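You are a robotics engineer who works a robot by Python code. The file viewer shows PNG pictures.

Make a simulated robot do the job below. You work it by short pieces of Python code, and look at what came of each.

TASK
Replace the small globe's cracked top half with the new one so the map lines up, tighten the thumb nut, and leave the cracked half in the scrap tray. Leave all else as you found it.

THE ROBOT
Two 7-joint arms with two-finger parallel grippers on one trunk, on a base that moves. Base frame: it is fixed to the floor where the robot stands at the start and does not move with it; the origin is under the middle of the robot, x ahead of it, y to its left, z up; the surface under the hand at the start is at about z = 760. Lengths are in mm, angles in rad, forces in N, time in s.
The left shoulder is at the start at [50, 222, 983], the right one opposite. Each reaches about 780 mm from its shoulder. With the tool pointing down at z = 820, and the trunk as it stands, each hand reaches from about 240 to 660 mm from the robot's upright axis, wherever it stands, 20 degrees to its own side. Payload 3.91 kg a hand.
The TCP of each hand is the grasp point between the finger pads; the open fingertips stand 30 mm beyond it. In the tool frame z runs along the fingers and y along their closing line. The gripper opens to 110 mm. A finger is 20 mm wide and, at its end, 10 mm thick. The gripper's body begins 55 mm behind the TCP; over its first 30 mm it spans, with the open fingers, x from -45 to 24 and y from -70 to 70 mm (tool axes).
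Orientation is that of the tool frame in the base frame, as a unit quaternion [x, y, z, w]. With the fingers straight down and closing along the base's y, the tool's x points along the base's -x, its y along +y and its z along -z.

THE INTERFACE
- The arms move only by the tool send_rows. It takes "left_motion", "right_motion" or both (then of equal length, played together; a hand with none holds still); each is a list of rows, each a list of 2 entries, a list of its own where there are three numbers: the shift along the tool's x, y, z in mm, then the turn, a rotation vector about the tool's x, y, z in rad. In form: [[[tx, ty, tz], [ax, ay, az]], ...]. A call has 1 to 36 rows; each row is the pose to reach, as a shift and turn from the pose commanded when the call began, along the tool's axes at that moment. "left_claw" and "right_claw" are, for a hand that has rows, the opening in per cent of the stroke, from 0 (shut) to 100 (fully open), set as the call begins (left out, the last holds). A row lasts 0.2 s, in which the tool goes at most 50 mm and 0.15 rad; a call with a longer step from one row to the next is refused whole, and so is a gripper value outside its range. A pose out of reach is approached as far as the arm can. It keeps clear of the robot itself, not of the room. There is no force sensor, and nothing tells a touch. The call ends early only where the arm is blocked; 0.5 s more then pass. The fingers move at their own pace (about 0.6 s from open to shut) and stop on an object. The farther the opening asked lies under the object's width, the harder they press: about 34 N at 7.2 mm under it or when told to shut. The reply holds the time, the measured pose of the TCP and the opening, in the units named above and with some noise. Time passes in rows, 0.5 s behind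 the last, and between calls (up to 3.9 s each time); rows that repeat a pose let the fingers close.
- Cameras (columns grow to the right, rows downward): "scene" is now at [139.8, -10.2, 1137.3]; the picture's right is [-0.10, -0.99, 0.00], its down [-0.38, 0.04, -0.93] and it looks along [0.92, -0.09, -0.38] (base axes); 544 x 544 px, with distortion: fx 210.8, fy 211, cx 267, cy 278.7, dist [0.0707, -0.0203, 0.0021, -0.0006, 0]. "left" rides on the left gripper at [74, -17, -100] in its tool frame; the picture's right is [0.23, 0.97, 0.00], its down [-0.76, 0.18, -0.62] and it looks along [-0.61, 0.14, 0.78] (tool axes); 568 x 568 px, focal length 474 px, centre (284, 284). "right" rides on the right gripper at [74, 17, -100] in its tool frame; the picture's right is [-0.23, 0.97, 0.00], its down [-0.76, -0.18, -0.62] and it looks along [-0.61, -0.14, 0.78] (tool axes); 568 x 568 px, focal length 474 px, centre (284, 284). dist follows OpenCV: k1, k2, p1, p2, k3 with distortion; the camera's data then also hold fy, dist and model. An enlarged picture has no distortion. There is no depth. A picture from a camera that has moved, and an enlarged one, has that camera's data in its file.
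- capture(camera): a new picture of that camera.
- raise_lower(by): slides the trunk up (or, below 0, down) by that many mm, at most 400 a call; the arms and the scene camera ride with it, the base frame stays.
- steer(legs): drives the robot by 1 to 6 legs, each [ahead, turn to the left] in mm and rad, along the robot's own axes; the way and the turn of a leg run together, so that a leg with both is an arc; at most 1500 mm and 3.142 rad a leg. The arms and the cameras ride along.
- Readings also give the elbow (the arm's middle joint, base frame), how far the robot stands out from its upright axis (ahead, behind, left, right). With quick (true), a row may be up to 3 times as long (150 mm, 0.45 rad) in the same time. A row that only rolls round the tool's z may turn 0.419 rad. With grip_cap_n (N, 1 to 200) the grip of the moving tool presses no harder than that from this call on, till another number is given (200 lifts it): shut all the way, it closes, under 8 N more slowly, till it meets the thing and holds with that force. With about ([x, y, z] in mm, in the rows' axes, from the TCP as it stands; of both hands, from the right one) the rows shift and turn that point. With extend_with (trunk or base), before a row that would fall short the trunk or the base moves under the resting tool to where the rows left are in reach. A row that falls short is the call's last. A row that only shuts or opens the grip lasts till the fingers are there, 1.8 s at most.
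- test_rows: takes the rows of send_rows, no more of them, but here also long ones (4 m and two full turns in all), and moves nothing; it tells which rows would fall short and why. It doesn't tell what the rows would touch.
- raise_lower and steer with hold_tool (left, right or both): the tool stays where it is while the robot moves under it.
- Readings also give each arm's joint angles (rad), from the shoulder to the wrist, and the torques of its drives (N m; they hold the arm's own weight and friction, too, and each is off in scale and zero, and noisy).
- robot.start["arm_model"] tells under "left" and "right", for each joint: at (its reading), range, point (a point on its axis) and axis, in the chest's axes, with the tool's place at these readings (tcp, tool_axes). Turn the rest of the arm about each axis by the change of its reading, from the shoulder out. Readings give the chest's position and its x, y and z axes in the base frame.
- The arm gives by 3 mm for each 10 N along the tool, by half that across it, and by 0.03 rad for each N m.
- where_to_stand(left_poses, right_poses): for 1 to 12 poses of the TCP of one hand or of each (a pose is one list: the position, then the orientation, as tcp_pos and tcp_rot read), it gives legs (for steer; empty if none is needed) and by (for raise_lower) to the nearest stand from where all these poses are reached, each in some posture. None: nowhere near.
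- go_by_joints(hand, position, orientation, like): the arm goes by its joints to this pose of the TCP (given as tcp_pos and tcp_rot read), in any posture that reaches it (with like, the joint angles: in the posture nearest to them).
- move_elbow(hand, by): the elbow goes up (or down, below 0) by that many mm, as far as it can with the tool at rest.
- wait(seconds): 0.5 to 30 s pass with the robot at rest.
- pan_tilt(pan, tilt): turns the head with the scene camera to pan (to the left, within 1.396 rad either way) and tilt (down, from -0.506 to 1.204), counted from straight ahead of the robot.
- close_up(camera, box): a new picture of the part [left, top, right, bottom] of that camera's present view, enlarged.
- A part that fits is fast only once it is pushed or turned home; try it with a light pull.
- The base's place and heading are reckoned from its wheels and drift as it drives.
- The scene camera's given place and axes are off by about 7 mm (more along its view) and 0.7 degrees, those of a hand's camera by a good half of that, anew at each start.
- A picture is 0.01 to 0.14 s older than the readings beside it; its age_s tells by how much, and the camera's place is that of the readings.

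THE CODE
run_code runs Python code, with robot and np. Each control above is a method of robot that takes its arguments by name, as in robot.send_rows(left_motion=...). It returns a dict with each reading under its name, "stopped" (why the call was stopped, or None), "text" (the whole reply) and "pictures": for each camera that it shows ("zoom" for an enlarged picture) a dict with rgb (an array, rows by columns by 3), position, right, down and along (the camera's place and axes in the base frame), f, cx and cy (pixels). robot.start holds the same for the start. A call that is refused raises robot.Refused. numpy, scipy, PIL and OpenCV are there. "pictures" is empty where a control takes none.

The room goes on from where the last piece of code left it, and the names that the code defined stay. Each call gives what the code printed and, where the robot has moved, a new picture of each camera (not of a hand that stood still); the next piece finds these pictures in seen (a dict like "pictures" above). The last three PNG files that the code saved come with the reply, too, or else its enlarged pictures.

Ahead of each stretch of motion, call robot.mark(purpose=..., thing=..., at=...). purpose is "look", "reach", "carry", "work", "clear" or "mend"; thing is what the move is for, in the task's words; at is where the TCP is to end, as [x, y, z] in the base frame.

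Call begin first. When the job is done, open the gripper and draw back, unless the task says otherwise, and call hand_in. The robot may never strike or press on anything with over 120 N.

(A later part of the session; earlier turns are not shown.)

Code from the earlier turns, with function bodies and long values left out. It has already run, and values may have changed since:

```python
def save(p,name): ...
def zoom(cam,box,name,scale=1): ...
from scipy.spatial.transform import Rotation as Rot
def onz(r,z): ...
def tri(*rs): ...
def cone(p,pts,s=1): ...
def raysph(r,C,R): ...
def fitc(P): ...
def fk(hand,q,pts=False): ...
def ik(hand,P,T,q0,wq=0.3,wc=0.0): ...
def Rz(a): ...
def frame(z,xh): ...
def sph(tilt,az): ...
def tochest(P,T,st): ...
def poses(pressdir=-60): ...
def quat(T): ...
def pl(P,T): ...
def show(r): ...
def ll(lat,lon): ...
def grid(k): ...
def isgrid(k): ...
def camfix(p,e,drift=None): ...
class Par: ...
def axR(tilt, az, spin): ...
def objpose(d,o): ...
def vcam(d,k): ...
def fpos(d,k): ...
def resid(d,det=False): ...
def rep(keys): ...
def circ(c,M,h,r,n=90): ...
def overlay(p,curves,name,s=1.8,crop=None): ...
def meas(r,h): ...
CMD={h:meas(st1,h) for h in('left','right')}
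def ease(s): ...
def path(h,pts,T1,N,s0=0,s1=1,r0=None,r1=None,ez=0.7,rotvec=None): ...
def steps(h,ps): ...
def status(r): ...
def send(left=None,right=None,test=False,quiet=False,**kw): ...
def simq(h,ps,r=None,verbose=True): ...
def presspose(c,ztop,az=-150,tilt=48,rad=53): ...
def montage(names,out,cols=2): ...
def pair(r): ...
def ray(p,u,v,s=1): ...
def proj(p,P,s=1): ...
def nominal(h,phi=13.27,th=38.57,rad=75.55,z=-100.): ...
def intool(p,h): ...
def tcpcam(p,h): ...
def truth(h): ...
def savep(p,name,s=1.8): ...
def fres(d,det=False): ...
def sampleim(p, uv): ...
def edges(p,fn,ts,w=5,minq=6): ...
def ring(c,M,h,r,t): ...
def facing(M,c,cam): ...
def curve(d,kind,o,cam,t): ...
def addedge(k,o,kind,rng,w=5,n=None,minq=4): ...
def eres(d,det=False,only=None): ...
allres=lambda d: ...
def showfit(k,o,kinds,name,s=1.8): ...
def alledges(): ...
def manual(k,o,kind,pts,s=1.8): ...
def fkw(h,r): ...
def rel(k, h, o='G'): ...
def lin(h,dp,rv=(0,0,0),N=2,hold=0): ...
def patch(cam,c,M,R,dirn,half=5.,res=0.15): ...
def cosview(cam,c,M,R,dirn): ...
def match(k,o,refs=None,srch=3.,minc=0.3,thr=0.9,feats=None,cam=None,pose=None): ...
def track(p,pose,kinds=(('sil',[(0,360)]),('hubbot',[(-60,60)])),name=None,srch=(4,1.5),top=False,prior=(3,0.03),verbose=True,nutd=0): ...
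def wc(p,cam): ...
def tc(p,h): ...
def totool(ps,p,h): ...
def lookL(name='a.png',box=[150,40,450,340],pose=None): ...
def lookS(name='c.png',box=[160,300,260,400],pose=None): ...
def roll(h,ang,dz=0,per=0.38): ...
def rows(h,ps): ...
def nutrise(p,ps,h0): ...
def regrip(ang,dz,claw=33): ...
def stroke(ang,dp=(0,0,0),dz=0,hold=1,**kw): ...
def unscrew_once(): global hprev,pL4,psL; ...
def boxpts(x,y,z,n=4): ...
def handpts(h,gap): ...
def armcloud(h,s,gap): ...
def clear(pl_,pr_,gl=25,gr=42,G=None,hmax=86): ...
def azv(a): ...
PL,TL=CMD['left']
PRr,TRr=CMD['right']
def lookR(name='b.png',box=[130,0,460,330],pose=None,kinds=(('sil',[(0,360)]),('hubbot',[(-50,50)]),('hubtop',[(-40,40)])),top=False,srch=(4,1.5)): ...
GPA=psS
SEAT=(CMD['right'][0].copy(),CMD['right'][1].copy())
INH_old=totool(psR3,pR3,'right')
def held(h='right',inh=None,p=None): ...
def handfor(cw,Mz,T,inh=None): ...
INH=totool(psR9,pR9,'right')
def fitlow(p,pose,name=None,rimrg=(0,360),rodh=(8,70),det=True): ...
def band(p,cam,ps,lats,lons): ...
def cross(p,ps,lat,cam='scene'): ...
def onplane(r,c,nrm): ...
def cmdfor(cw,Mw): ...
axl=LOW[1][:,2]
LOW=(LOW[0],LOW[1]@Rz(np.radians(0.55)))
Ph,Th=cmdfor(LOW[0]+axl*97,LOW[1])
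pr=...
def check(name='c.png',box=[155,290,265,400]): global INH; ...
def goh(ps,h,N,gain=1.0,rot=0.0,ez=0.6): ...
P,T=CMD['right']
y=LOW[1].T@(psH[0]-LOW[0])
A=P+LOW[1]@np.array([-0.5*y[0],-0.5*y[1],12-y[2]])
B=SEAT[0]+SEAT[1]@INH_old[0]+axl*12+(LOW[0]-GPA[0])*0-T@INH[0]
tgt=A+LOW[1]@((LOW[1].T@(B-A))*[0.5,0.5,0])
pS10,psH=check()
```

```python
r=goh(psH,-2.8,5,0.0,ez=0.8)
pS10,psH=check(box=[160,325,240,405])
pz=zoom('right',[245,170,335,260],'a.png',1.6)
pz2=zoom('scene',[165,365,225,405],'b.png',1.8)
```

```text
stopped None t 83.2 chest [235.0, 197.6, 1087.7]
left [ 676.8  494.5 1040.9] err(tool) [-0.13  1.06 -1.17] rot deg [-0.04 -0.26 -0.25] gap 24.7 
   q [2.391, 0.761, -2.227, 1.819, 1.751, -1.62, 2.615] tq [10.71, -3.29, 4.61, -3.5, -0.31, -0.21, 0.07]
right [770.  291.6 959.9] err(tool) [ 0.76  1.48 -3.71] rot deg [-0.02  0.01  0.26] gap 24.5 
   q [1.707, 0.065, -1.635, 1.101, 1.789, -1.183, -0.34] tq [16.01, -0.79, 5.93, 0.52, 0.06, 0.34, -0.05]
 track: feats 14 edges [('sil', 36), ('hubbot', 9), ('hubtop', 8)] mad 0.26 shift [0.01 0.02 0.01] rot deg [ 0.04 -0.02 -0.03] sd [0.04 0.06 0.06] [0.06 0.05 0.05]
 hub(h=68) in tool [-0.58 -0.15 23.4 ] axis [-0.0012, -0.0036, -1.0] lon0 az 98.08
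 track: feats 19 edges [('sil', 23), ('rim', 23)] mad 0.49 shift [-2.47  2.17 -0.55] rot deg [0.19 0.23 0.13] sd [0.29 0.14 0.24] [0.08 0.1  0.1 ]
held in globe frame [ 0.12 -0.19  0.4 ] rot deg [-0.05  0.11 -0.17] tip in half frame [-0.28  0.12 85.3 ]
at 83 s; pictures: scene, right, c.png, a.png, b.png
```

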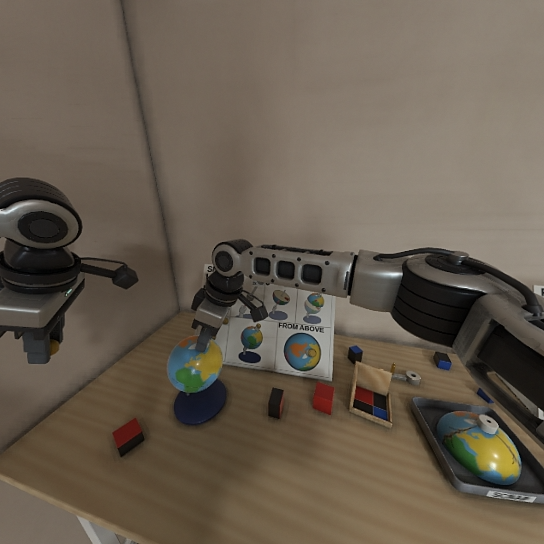

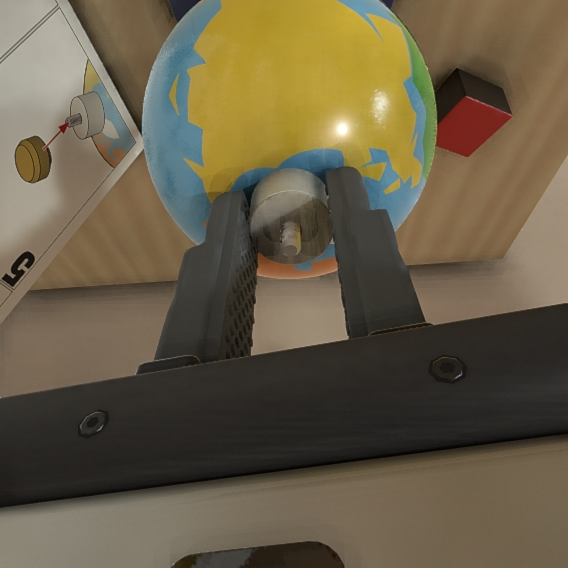

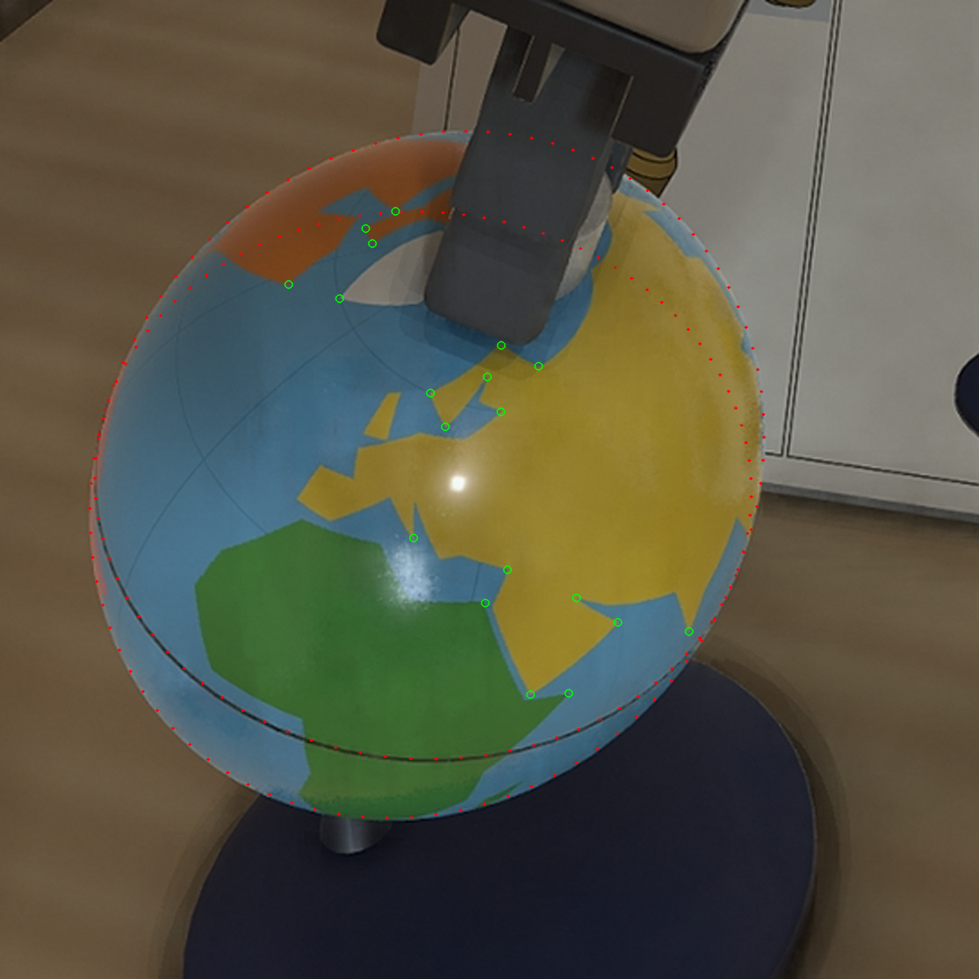

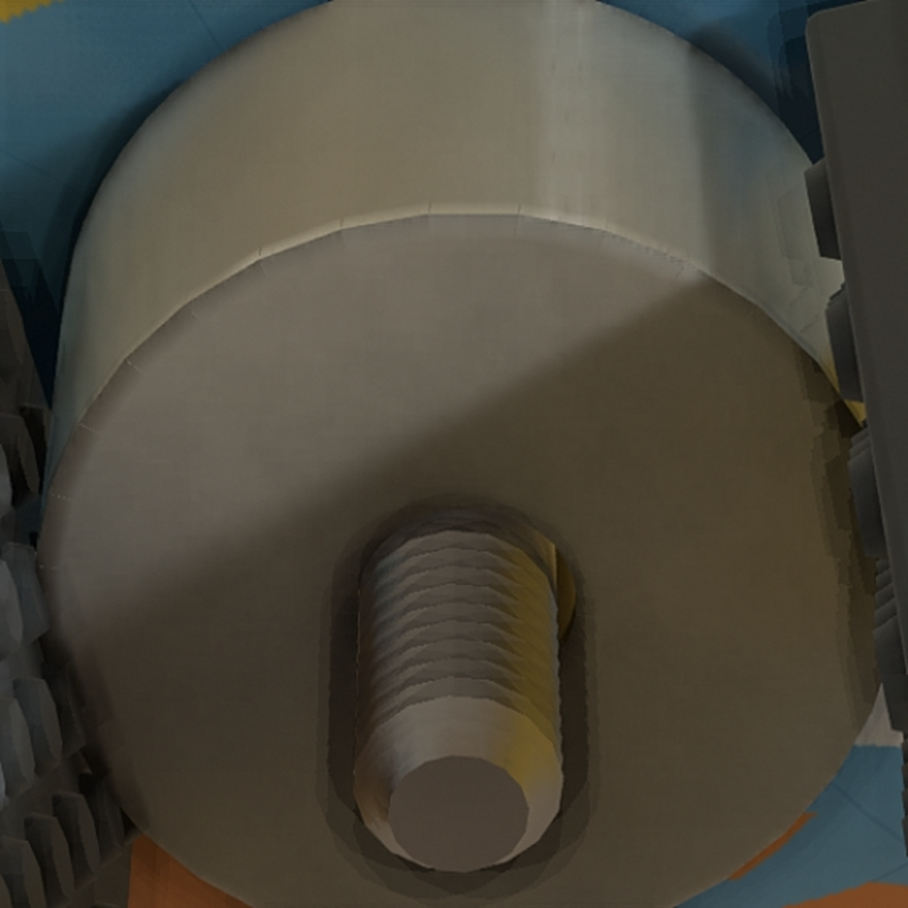

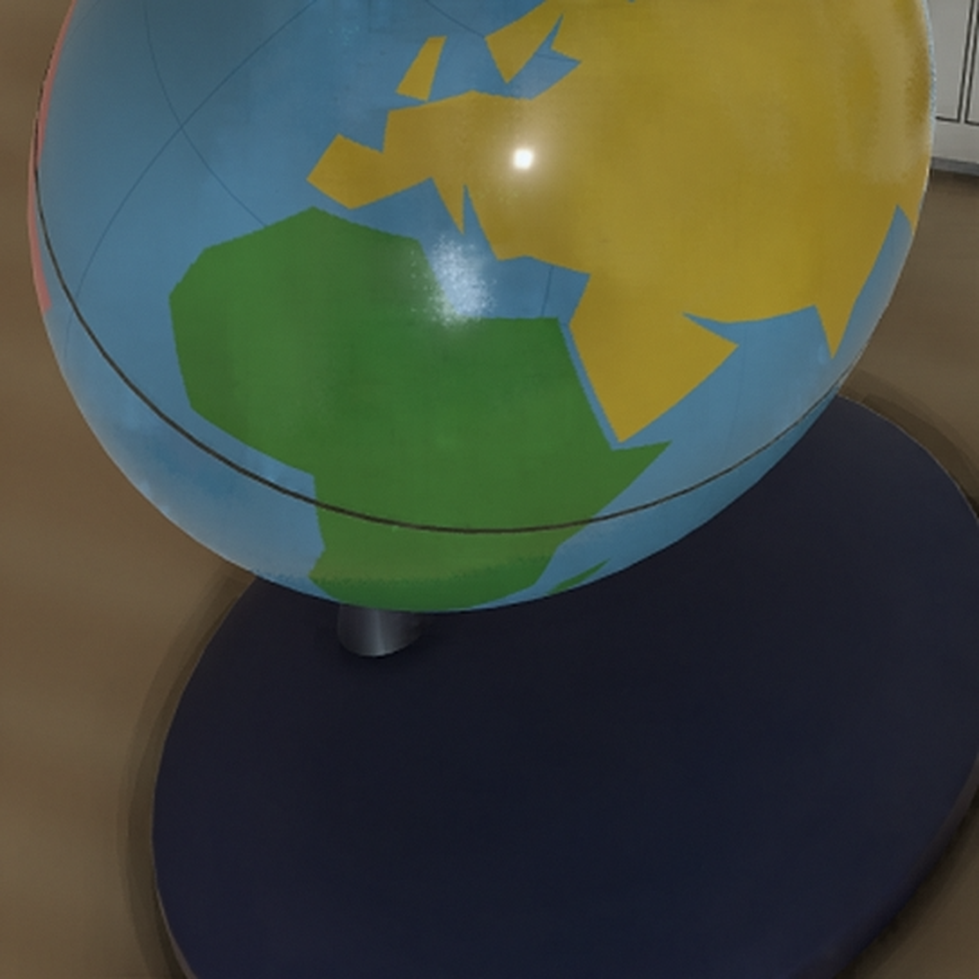

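```python
robot.mark(purpose='clear',thing="new top half",at=[float(x) for x in CMD['right'][0]+axl*4])
P,T=CMD['right']
r=send(right=[(P+axl*1.5,T),(P+axl*3.5,T)],right_claw=38)
pS11,psS11=lookS(None,box=[160,325,240,405],pose=LOW)
print(LOW[1].T@(psS11[0]-LOW[0]),np.degrees(Rot.from_matrix(LOW[1].T@psS11[1]).as_rotvec()))
pz=zoom('right',[245,160,335,250],'a.png',1.6)
pz2=zoom('scene',[165,345,227,407],'b.png',1.8)
```

```text
stopped None t 83.9 chest [235.3, 197.9, 1087.5]
left [ 677.   494.8 1040.6] err(tool) [-0.26  0.87 -0.75] rot deg [-0.04 -0.26 -0.25] gap 24.7 
   q [2.391, 0.761, -2.227, 1.819, 1.751, -1.62, 2.615] tq [11.27, -3.54, 4.64, -3.67, -0.32, -0.25, 0.06]
right [770.2 291.1 960.4] err(tool) [ 0.98  1.19 -0.83] rot deg [-0.02  0.01  0.26] gap 41.5 
   q [1.709, 0.068, -1.634, 1.103, 1.789, -1.185, -0.34] tq [19.06, 0.75, 6.9, 0.67, 0.23, 0.26, -0.02]
 track: feats 17 edges [('sil', 54), ('hubbot', 2)] mad 0.27 shift [-0.34 -0.05  0.13] rot deg [ 0.19  0.24 -0.17] sd [0.22 0.11 0.23] [0.06 0.08 0.07]
[0.31 0.09 0.18] [-0.1  -0.19 -0.27]
at 84 s; pictures: scene, right, a.png, b.png
```

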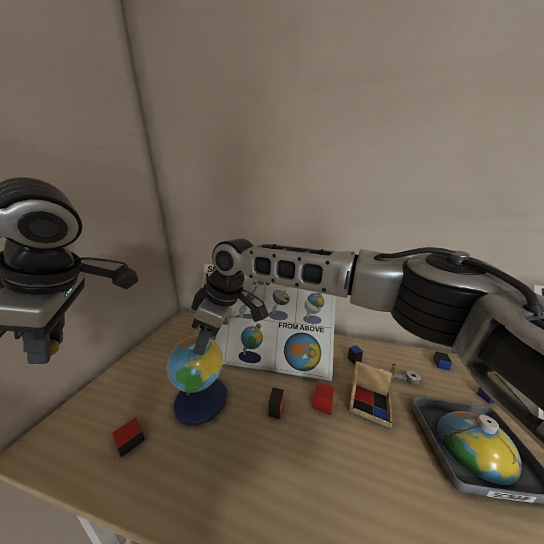

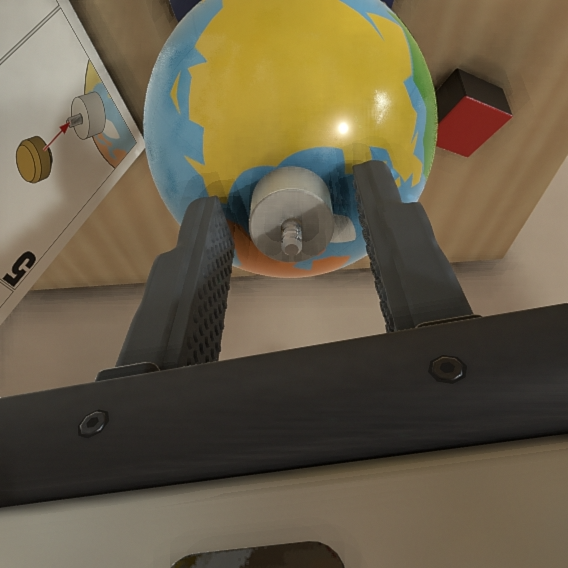

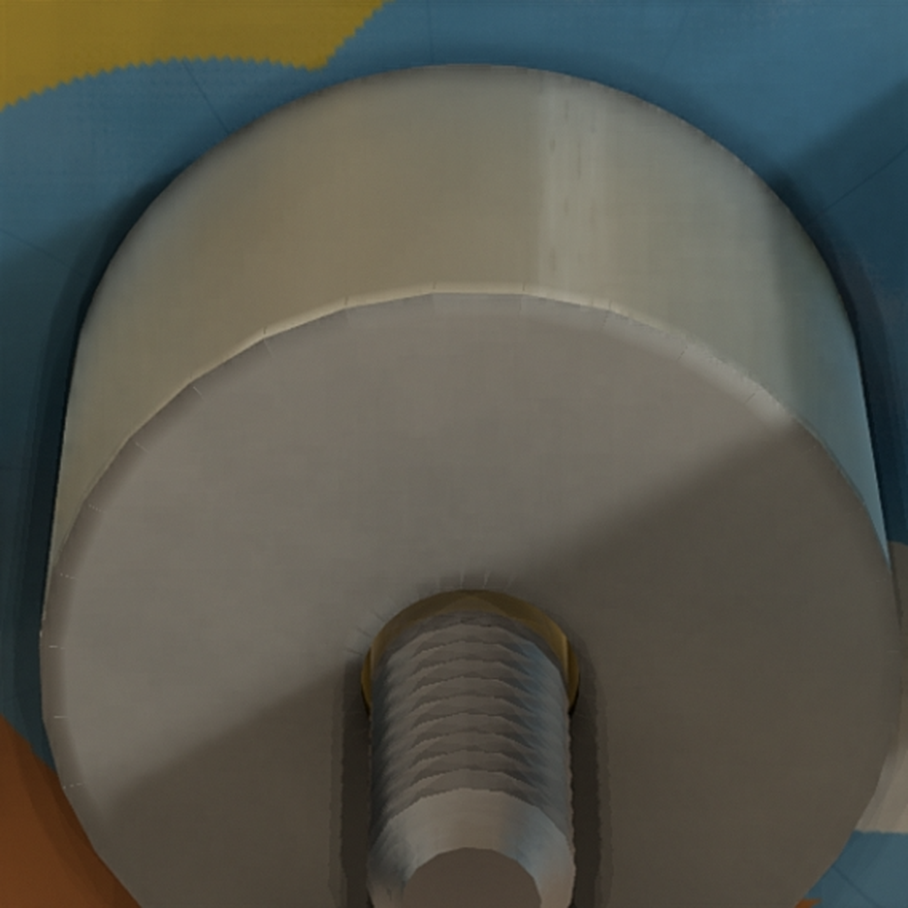

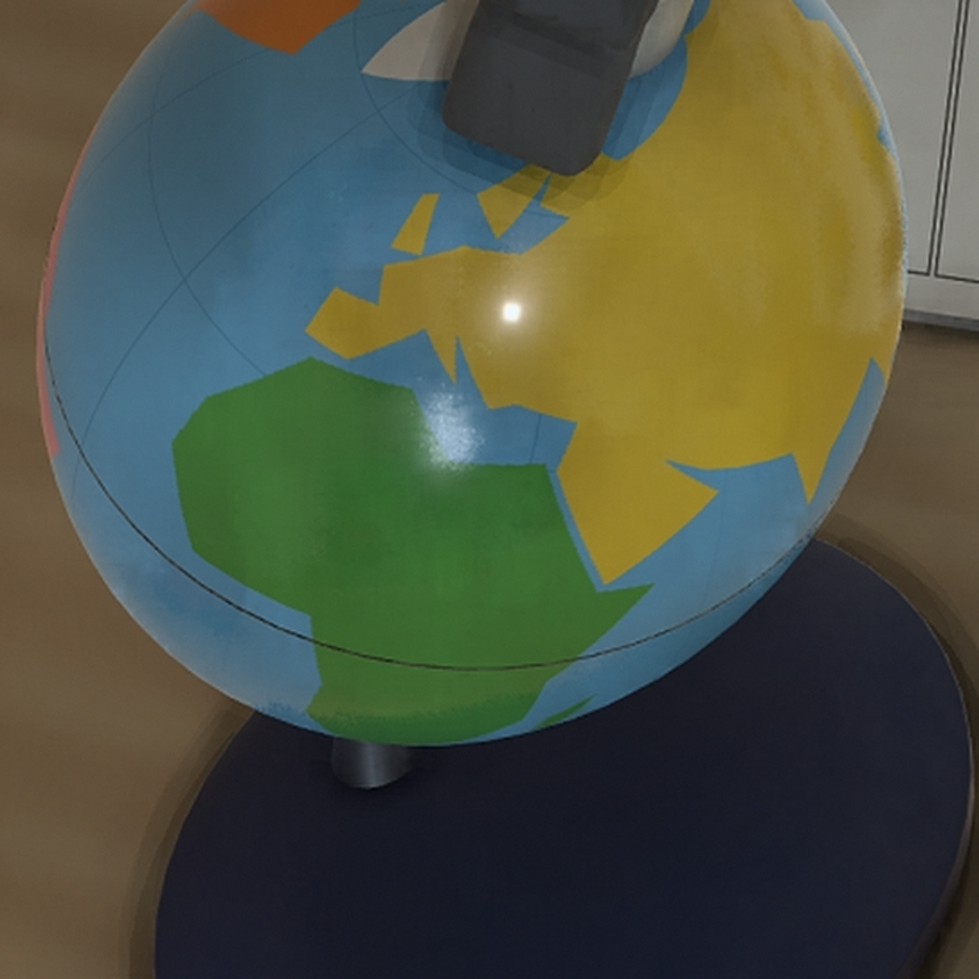

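```python
GP=psS11;c,M=GP;ax=M[:,2]
P,T=CMD['right'];N=22
pr=path('right',[P+ax*15,P+ax*32,P+ax*48+[-14,-12,0],np.array([705,232,995.]),np.array([668,238,905.]),PRr+[0,0,14]-TRr[:,2]*40,PRr+[0,0,10]-TRr[:,2]*8,PRr+[0,0,4.5],PRr],TRr,N,r0=0.14,r1=0.85,ez=0.85)
plf=path('left',[PL+ax*48+[-15,40,5],PL+ax*32,PL+ax*20,PL+ax*12],TL,N,s0=0.35,ez=0.8)
clear(plf,pr,gr=30);print(steps('left',plf),steps('right',pr))
```

```text
R [771. 290. 964.] globe 0 zmin 931 | L [ 678.  495. 1040.] globe 166 wall 97 | arms 77 q7 2.61 -0.35
R [770. 288. 971.] globe 0 zmin 938 | L [ 678.  495. 1040.] globe 166 wall 93 | arms 77 q7 2.62 -0.34
R [769. 284. 981.] globe 10 zmin 948 | L [ 678.  495. 1040.] globe 166 wall 91 | arms 77 q7 2.62 -0.34
R [767. 278. 992.] globe 22 zmin 959 | L [ 678.  495. 1040.] globe 166 wall 89 | arms 80 q7 2.62 -0.28
R [ 758.  268. 1002.] globe 36 zmin 969 | L [ 678.  495. 1040.] globe 166 wall 88 | arms 88 q7 2.62 -0.19
R [ 745.  256. 1004.] globe 46 zmin 971 | L [ 678.  495. 1040.] globe 166 wall 87 | arms 97 q7 2.62 -0.08
R [ 728.  243. 1001.] globe 54 zmin 968 | L [ 678.  495. 1040.] globe 166 wall 87 | arms 106 q7 2.62 0.06
R [710. 233. 997.] globe 64 zmin 964 | L [ 678.  494. 1040.] globe 165 wall 87 | arms 113 q7 2.63 0.2
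R [697. 232. 989.] globe 66 zmin 956 | L [ 681.  485. 1040.] globe 161 wall 91 | arms 109 q7 2.64 0.35
R [686. 233. 970.] globe 67 zmin 938 | L [ 685.  471. 1040.] globe 155 wall 97 | arms 106 q7 2.67 0.5
R [676. 234. 946.] globe 63 zmin 914 | L [ 691.  453. 1040.] globe 141 wall 107 | arms 108 q7 2.69 0.66
R [669. 236. 920.] globe 58 zmin 889 | L [ 697.  432. 1039.] globe 126 wall 119 | arms 115 q7 2.72 0.8
R [668. 239. 899.] globe 55 zmin 868 | L [ 705.  410. 1039.] globe 110 wall 134 | arms 119 q7 2.74 0.91
R [673. 247. 881.] globe 47 zmin 850 | L [ 714.  386. 1038.] globe 96 wall 151 | arms 111 q7 2.75 0.99
R [680. 258. 863.] globe 38 zmin 834 | L [ 723.  363. 1036.] globe 84 wall 169 | arms 103 q7 2.76 1.06
R [689. 269. 848.] globe 31 zmin 819 | L [ 732.  340. 1035.] globe 70 wall 188 | arms 98 q7 2.75 1.11
R [697. 277. 834.] globe 29 zmin 806 | L [ 741.  319. 1033.] globe 58 wall 207 | arms 96 q7 2.75 1.15
R [706. 283. 823.] globe 29 zmin 795 | L [ 750.  299. 1030.] globe 53 wall 225 | arms 97 q7 2.73 1.18
R [714. 287. 813.] globe 28 zmin 786 | L [ 759.  279. 1021.] globe 50 wall 244 | arms 94 q7 2.72 1.18
R [720. 290. 805.] globe 21 zmin 777 | L [ 764.  272. 1011.] globe 42 wall 249 | arms 89 q7 2.72 1.17
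R [722. 292. 798.] globe 18 zmin 770 | L [ 765.  277. 1000.] globe 30 wall 244 | arms 86 q7 2.73 1.15
R [722. 292. 794.] globe 19 zmin 766 | L [766. 279. 993.] globe 23 wall 241 | arms 86 q7 2.73 1.14
[ 1.97  0.07 -1.96  1.15  1.76 -1.67  2.73] [ 1.06  0.21 -1.55  1.64  0.33 -1.07  1.14]
(np.float64(25.18718878979492), 0.0) (np.float64(26.605992572057097), 0.0717900245033495)
at 84 s; pictures: none, as the robot has not moved
```

```python
PR2=PRr-azv(-150)*3.5
pr=path('right',[P+ax*15,P+ax*32,P+ax*48+[-14,-12,0],np.array([705,232,995.]),np.array([668,238,905.]),PR2+[0,0,14]-TRr[:,2]*40,PR2+[0,0,10]-TRr[:,2]*8,PR2+[0,0,4.5],PR2],TRr,N,r0=0.14,r1=0.85,ez=0.85)
plf=path('left',[PL+ax*48+[-15,40,5],PL+ax*32,PL+ax*20,PL+ax*10],TL,N,s0=0.35,ez=0.8)
robot.mark(purpose='carry',thing="thumb nut (the right hand holds the globe stand)",at=[float(x) for x in plf[-1][0]])
r=send(plf,pr)
pL6,psL6=lookL('a.png');pS12,psS12=lookS()
```

```text
stopped None t 88.9 chest [234.3, 196.8, 1091.0]
left [767.  278.9 992.2] err(tool) [ 1.11 -0.44 -1.  ] rot deg [-0.33  0.29 -0.16] gap 24.7 
   q [2.033, 0.045, -2.093, 1.155, 1.873, -1.581, 2.724] tq [14.84, 2.15, 3.39, -3.65, -0.29, -0.29, 0.08]
right [724.7 293.2 797.8] err(tool) [-2.74  0.03 -3.38] rot deg [ 0.33 -0.48  0.1 ] gap 42.0 
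   q [1.342, 0.162, -1.874, 1.627, 0.412, -0.97, 1.466] tq [10.32, -0.77, 3.78, 1.89, 0.61, 0.15, 0.07]
 track: feats 10 edges [('sil', 24), ('hubbot', 9), ('hubtop', 8)] mad 0.27 shift [ 1.25  1.33 -0.14] rot deg [ 0.33 -0.28 -0.21] sd [0.05 0.12 0.1 ] [0.08 0.06 0.08]
 h=84 in tool [ 0.62 -1.3  42.51] axis [0.0102, 0.0053, -0.9999]
 track: feats 19 edges [('sil', 53), ('hubbot', 12)] mad 0.24 shift [ 0.23  0.03 -0.13] rot deg [-0.01 -0.02 -0.06] sd [0.25 0.12 0.25] [0.07 0.08 0.08]
at 89 s; pictures: scene, right, left, a.png, c.png
```

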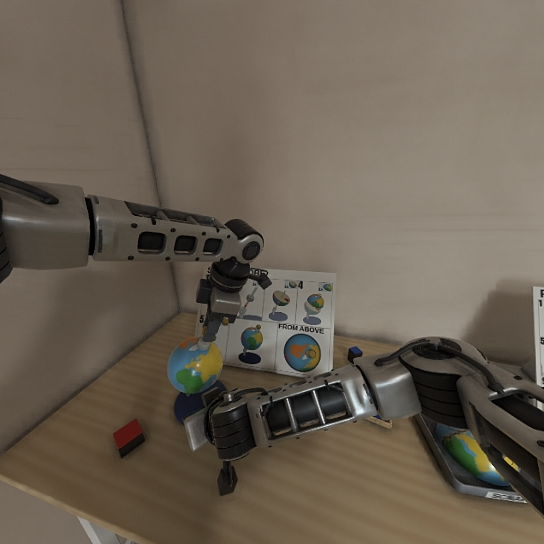

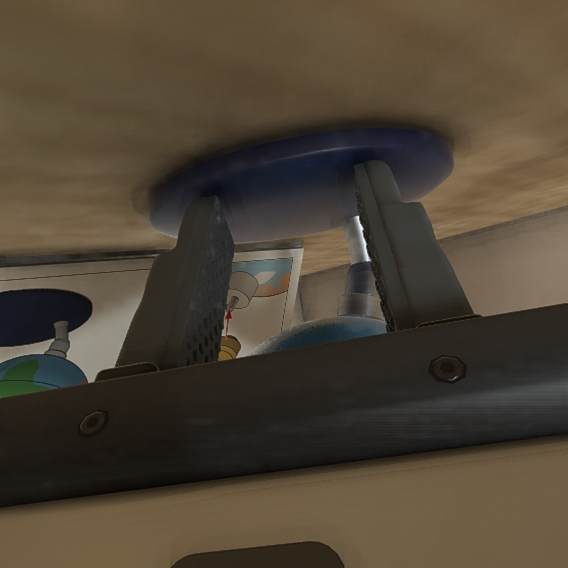

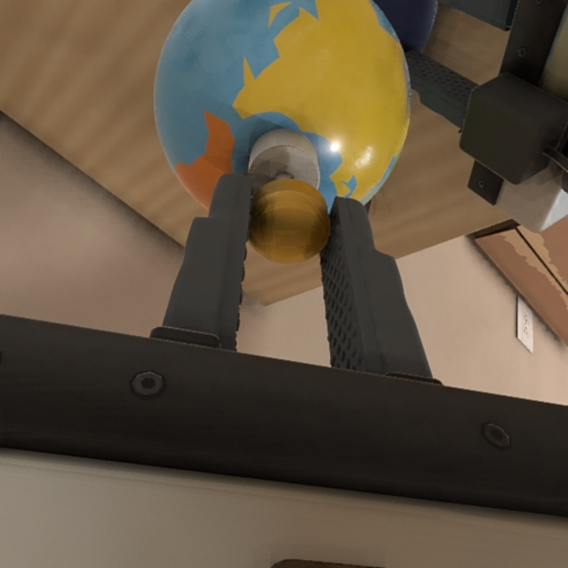

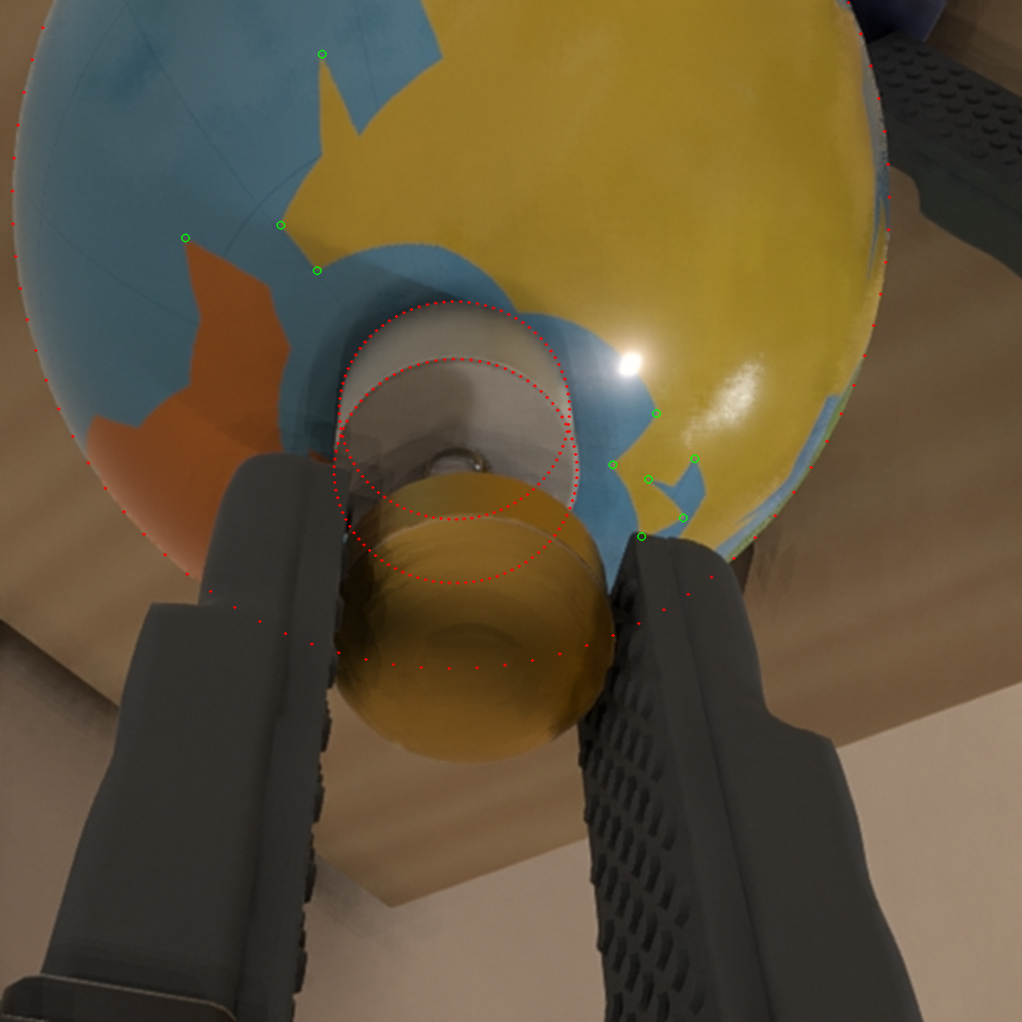

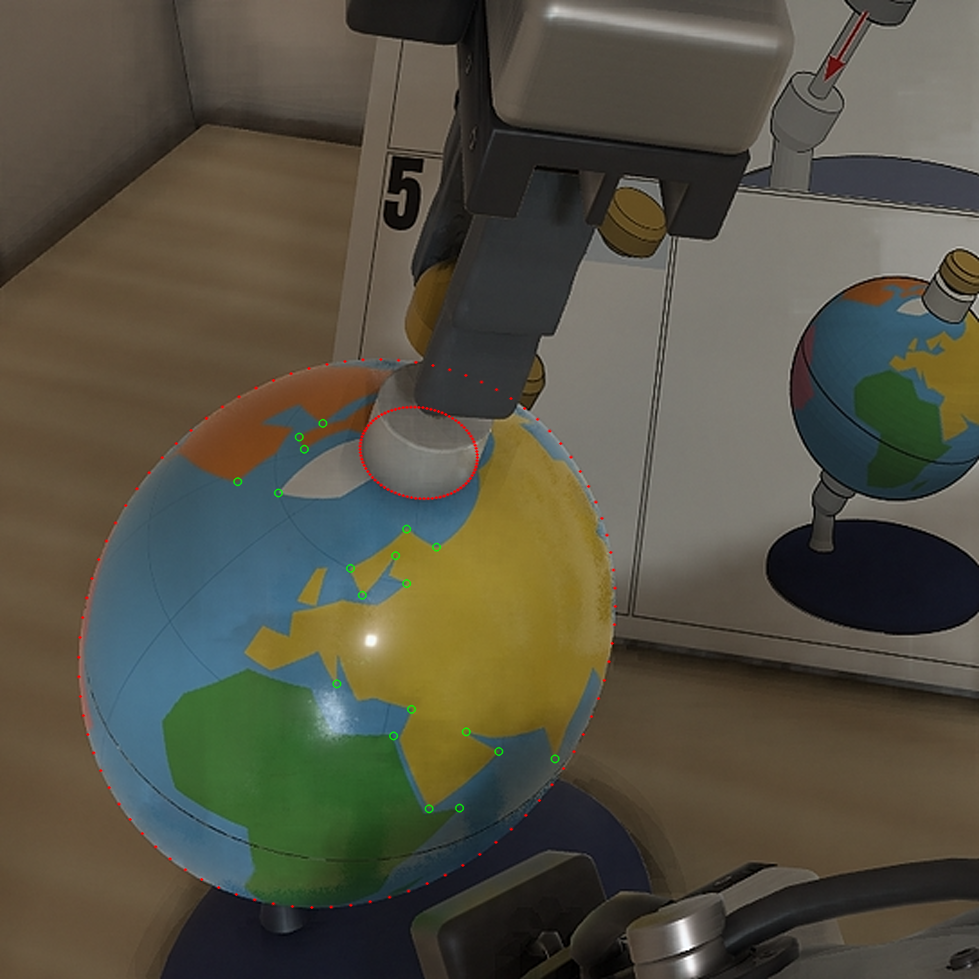

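```python
GP=psS12
r=send(lin('left',[0.35,-1.15,5.8],[0.002,-0.003,0],N=2))
def offL(name='a.png'):
    p,ps=lookL(name);ct_,Mt=totool(ps,p,'left');return p,ps,ct_+Mt[:,2]*84
pL6,psL6,e=offL()
if np.hypot(e[0]-0.15,e[1]-0.1)<1.0:
    r=send(lin('left',[0.6*(e[0]-0.15),0.6*(e[1]-0.1),e[2]-25.7],N=4))
    pL7,psL7,e=offL();print(nutrise(pL7,psL7,84-28.7+e[2]))
```

```text
stopped None t 89.6 chest [234.4, 196.8, 1090.8]
left [767.1 281.5 986.5] err(tool) [ 0.34  1.33 -0.58] rot deg [-0.07 -0.16 -0.26] gap 24.7 
   q [2.026, 0.045, -2.1, 1.159, 1.862, -1.578, 2.728] tq [14.94, 1.12, 3.37, -3.89, -0.39, -0.34, 0.1]
right [724.7 293.2 797.8] err(tool) [-2.74  0.03 -3.38] rot deg [ 0.33 -0.48  0.1 ] gap 42.0 
   q [1.342, 0.164, -1.873, 1.628, 0.412, -0.972, 1.466] tq [10.36, -1.2, 3.82, 1.83, 0.6, 0.16, 0.01]
 track: feats 8 edges [('sil', 27), ('hubbot', 9), ('hubtop', 8)] mad 0.21 shift [-0.54  1.17 -0.23] rot deg [ 0.33 -0.12 -0.12] sd [0.05 0.11 0.09] [0.07 0.06 0.08]
 h=84 in tool [ 1.24 -0.52 36.93] axis [0.0032, 0.0017, -1.0]
at 90 s; pictures: scene, left, a.png
```

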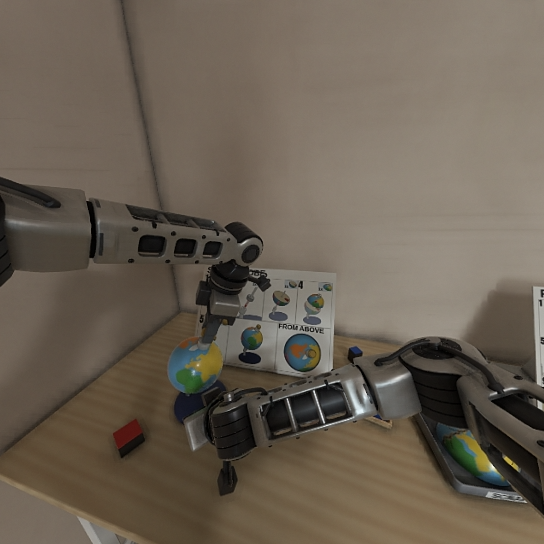

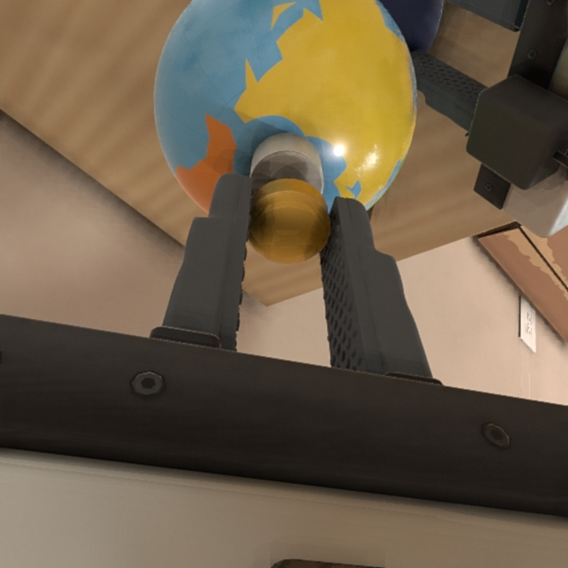

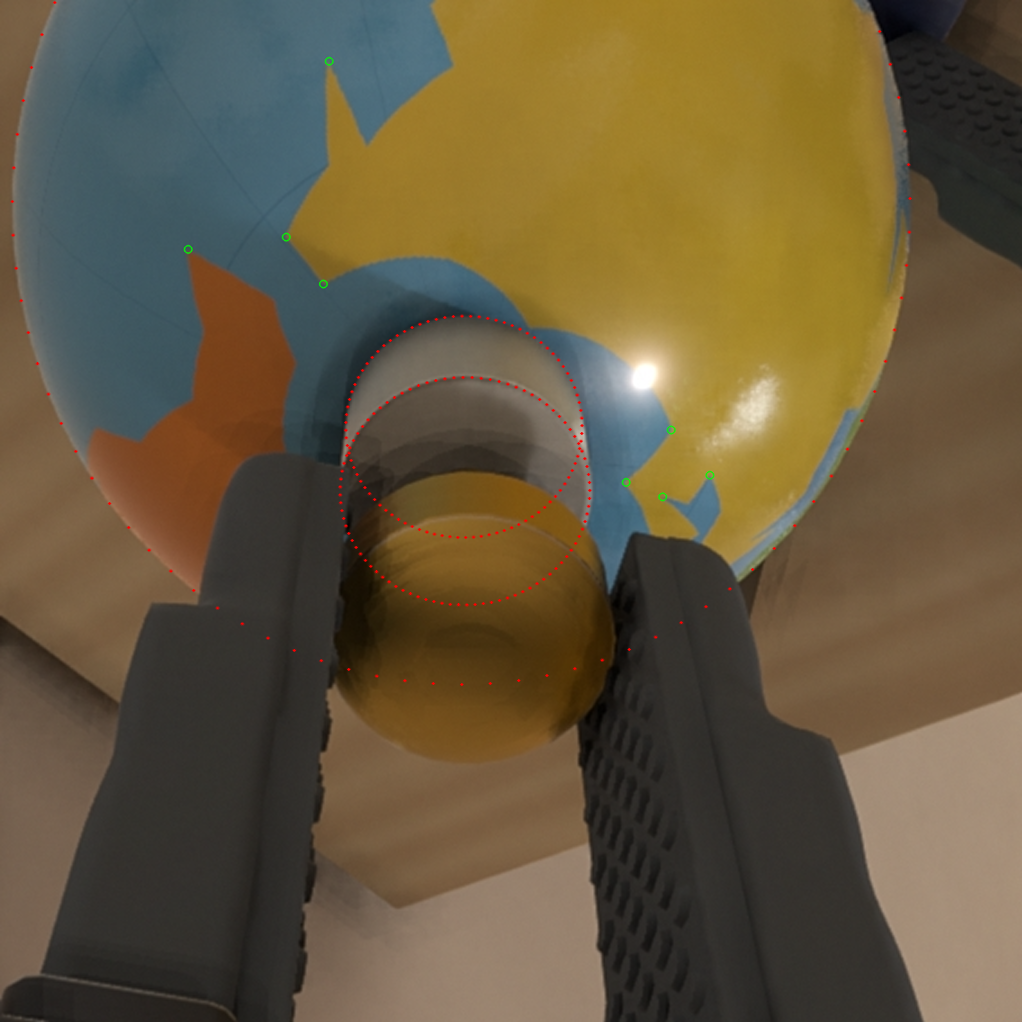

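```python
r=send(lin('left',[0.95,-0.55,1.8],N=1))
pL6,psL6,e=offL()
if np.hypot(e[0]-0.15,e[1]-0.1)<1.0:
    r=send(lin('left',[0.5*(e[0]-0.15),0.5*(e[1]-0.1),e[2]-25.7],N=4))
    pL7,psL7,e=offL();print(nutrise(pL7,psL7,84-28.7+e[2]))
```

```text
stopped None t 90.1 chest [234.5, 196.8, 1090.8]
left [767.8 280.8 985.3] err(tool) [ 0.6   1.58 -1.45] rot deg [-0.19 -0.1  -0.41] gap 24.7 
   q [2.021, 0.042, -2.101, 1.15, 1.861, -1.576, 2.724] tq [14.84, 1.09, 3.44, -4.11, -0.37, -0.23, 0.01]
right [724.7 293.2 797.8] err(tool) [-2.74  0.03 -3.38] rot deg [ 0.33 -0.48  0.1 ] gap 42.0 
   q [1.342, 0.162, -1.873, 1.628, 0.412, -0.972, 1.466] tq [10.69, -0.91, 3.66, 2.27, 0.47, 0.13, 0.06]
 track: feats 8 edges [('sil', 28), ('hubbot', 9), ('hubtop', 8)] mad 0.24 shift [0.12 1.09 1.8 ] rot deg [ 0.39 -0.21 -0.17] sd [0.05 0.11 0.09] [0.07 0.06 0.07]
 h=84 in tool [ 0.08  0.36 35.3 ] axis [0.0022, 0.002, -1.0]
stopped None t 91.3 chest [234.1, 197.0, 1090.9]
left [768.3 284.4 976.9] err(tool) [ 0.34  2.09 -1.93] rot deg [-0.05 -0.32 -0.24] gap 24.7 
   q [2.007, 0.051, -2.107, 1.161, 1.848, -1.562, 2.73] tq [12.61, 1.33, 3.24, -3.03, -0.07, 0.47, 0.11]
right [724.7 293.3 797.8] err(tool) [-2.77  0.11 -3.34] rot deg [ 0.38 -0.72  0.05] gap 41.9 
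   q [1.342, 0.162, -1.874, 1.627, 0.412, -0.97, 1.466] tq [9.98, -1.29, 3.83, 1.61, 0.41, 0.2, -0.03]
 track: feats 6 edges [('sil', 22), ('hubbot', 9), ('hubtop', 8)] mad 0.31 shift [-0.38  1.19 -0.1 ] rot deg [ 0.37 -0.16 -0.29] sd [0.06 0.11 0.1 ] [0.07 0.07 0.08]
 h=84 in tool [ 0.78  0.07 26.39] axis [0.0005, 0.0017, -1.0]
82.9
at 91 s; pictures: scene, left, a.png
```

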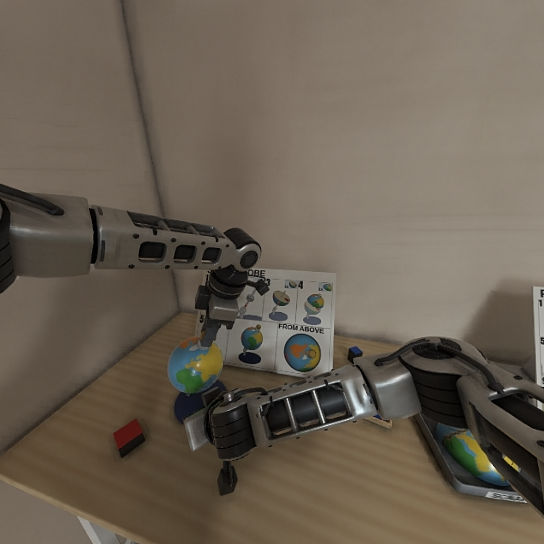

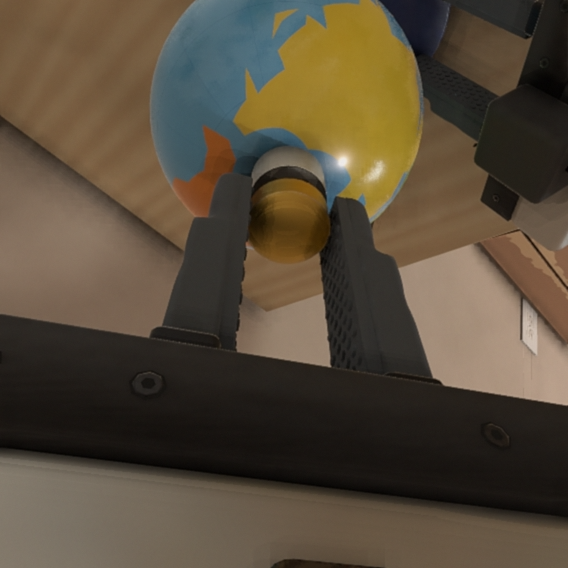

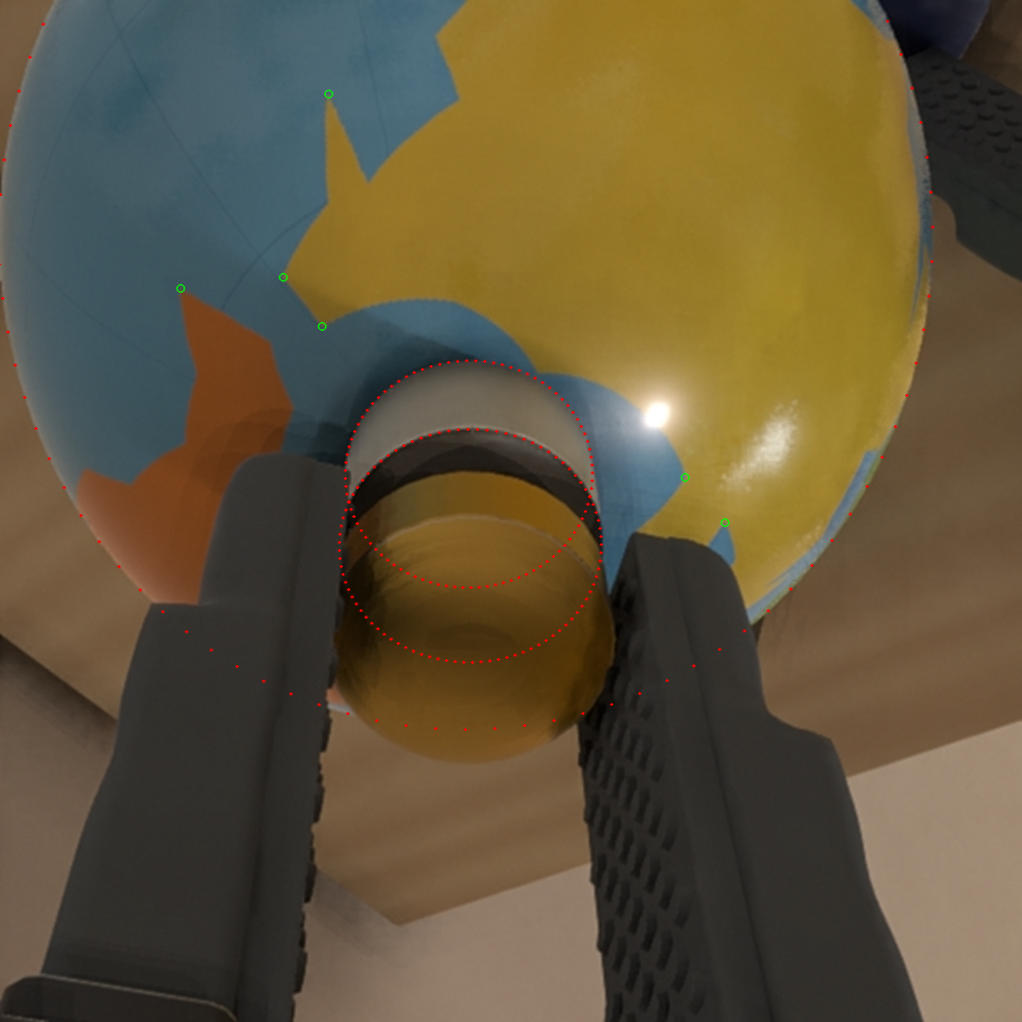

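```python
robot.mark(purpose='work',thing="thumb nut",at=[float(x) for x in CMD['left'][0]])
r=send(roll('left',5.3,1.2))
pL8,psL8,e=offL();print(nutrise(pL8,psL8,81.7));pS13,psS13=lookS()
```

```text
stopped None t 94.8 chest [234.0, 197.0, 1087.2]
left [768.2 285.4 976.7] err(tool) [-2.    0.7  -2.58] rot deg [-0.06 -0.16  0.05] gap 24.7 
   q [1.901, 0.103, -1.908, 1.159, 1.667, -1.688, -2.557] tq [14.08, 1.38, 3.11, -3.12, -0.72, 0.4, 0.08]
right [724.7 293.3 797.8] err(tool) [-2.77  0.11 -3.34] rot deg [ 0.46 -0.55  0.04] gap 41.9 
   q [1.349, 0.164, -1.871, 1.632, 0.421, -0.974, 1.463] tq [11.3, -1.09, 4.16, 1.99, 0.57, -0.04, 0.04]
 track: feats 8 edges [('sil', 29), ('hubbot', 10), ('hubtop', 8)] mad 0.26 shift [ 0.17  1.57 -0.45] rot deg [ 0.18  0.04 -0.17] sd [0.07 0.05 0.1 ] [0.05 0.06 0.07]
 h=84 in tool [ 0.55  0.21 25.42] axis [0.0004, -0.0027, -1.0]
81.52
 track: feats 19 edges [('sil', 54), ('hubbot', 12)] mad 0.2 shift [0.11 0.01 0.11] rot deg [ 0.02  0.04 -0.14] sd [0.25 0.12 0.26] [0.07 0.09 0.08]
at 95 s; pictures: scene, left, a.png, c.png
```

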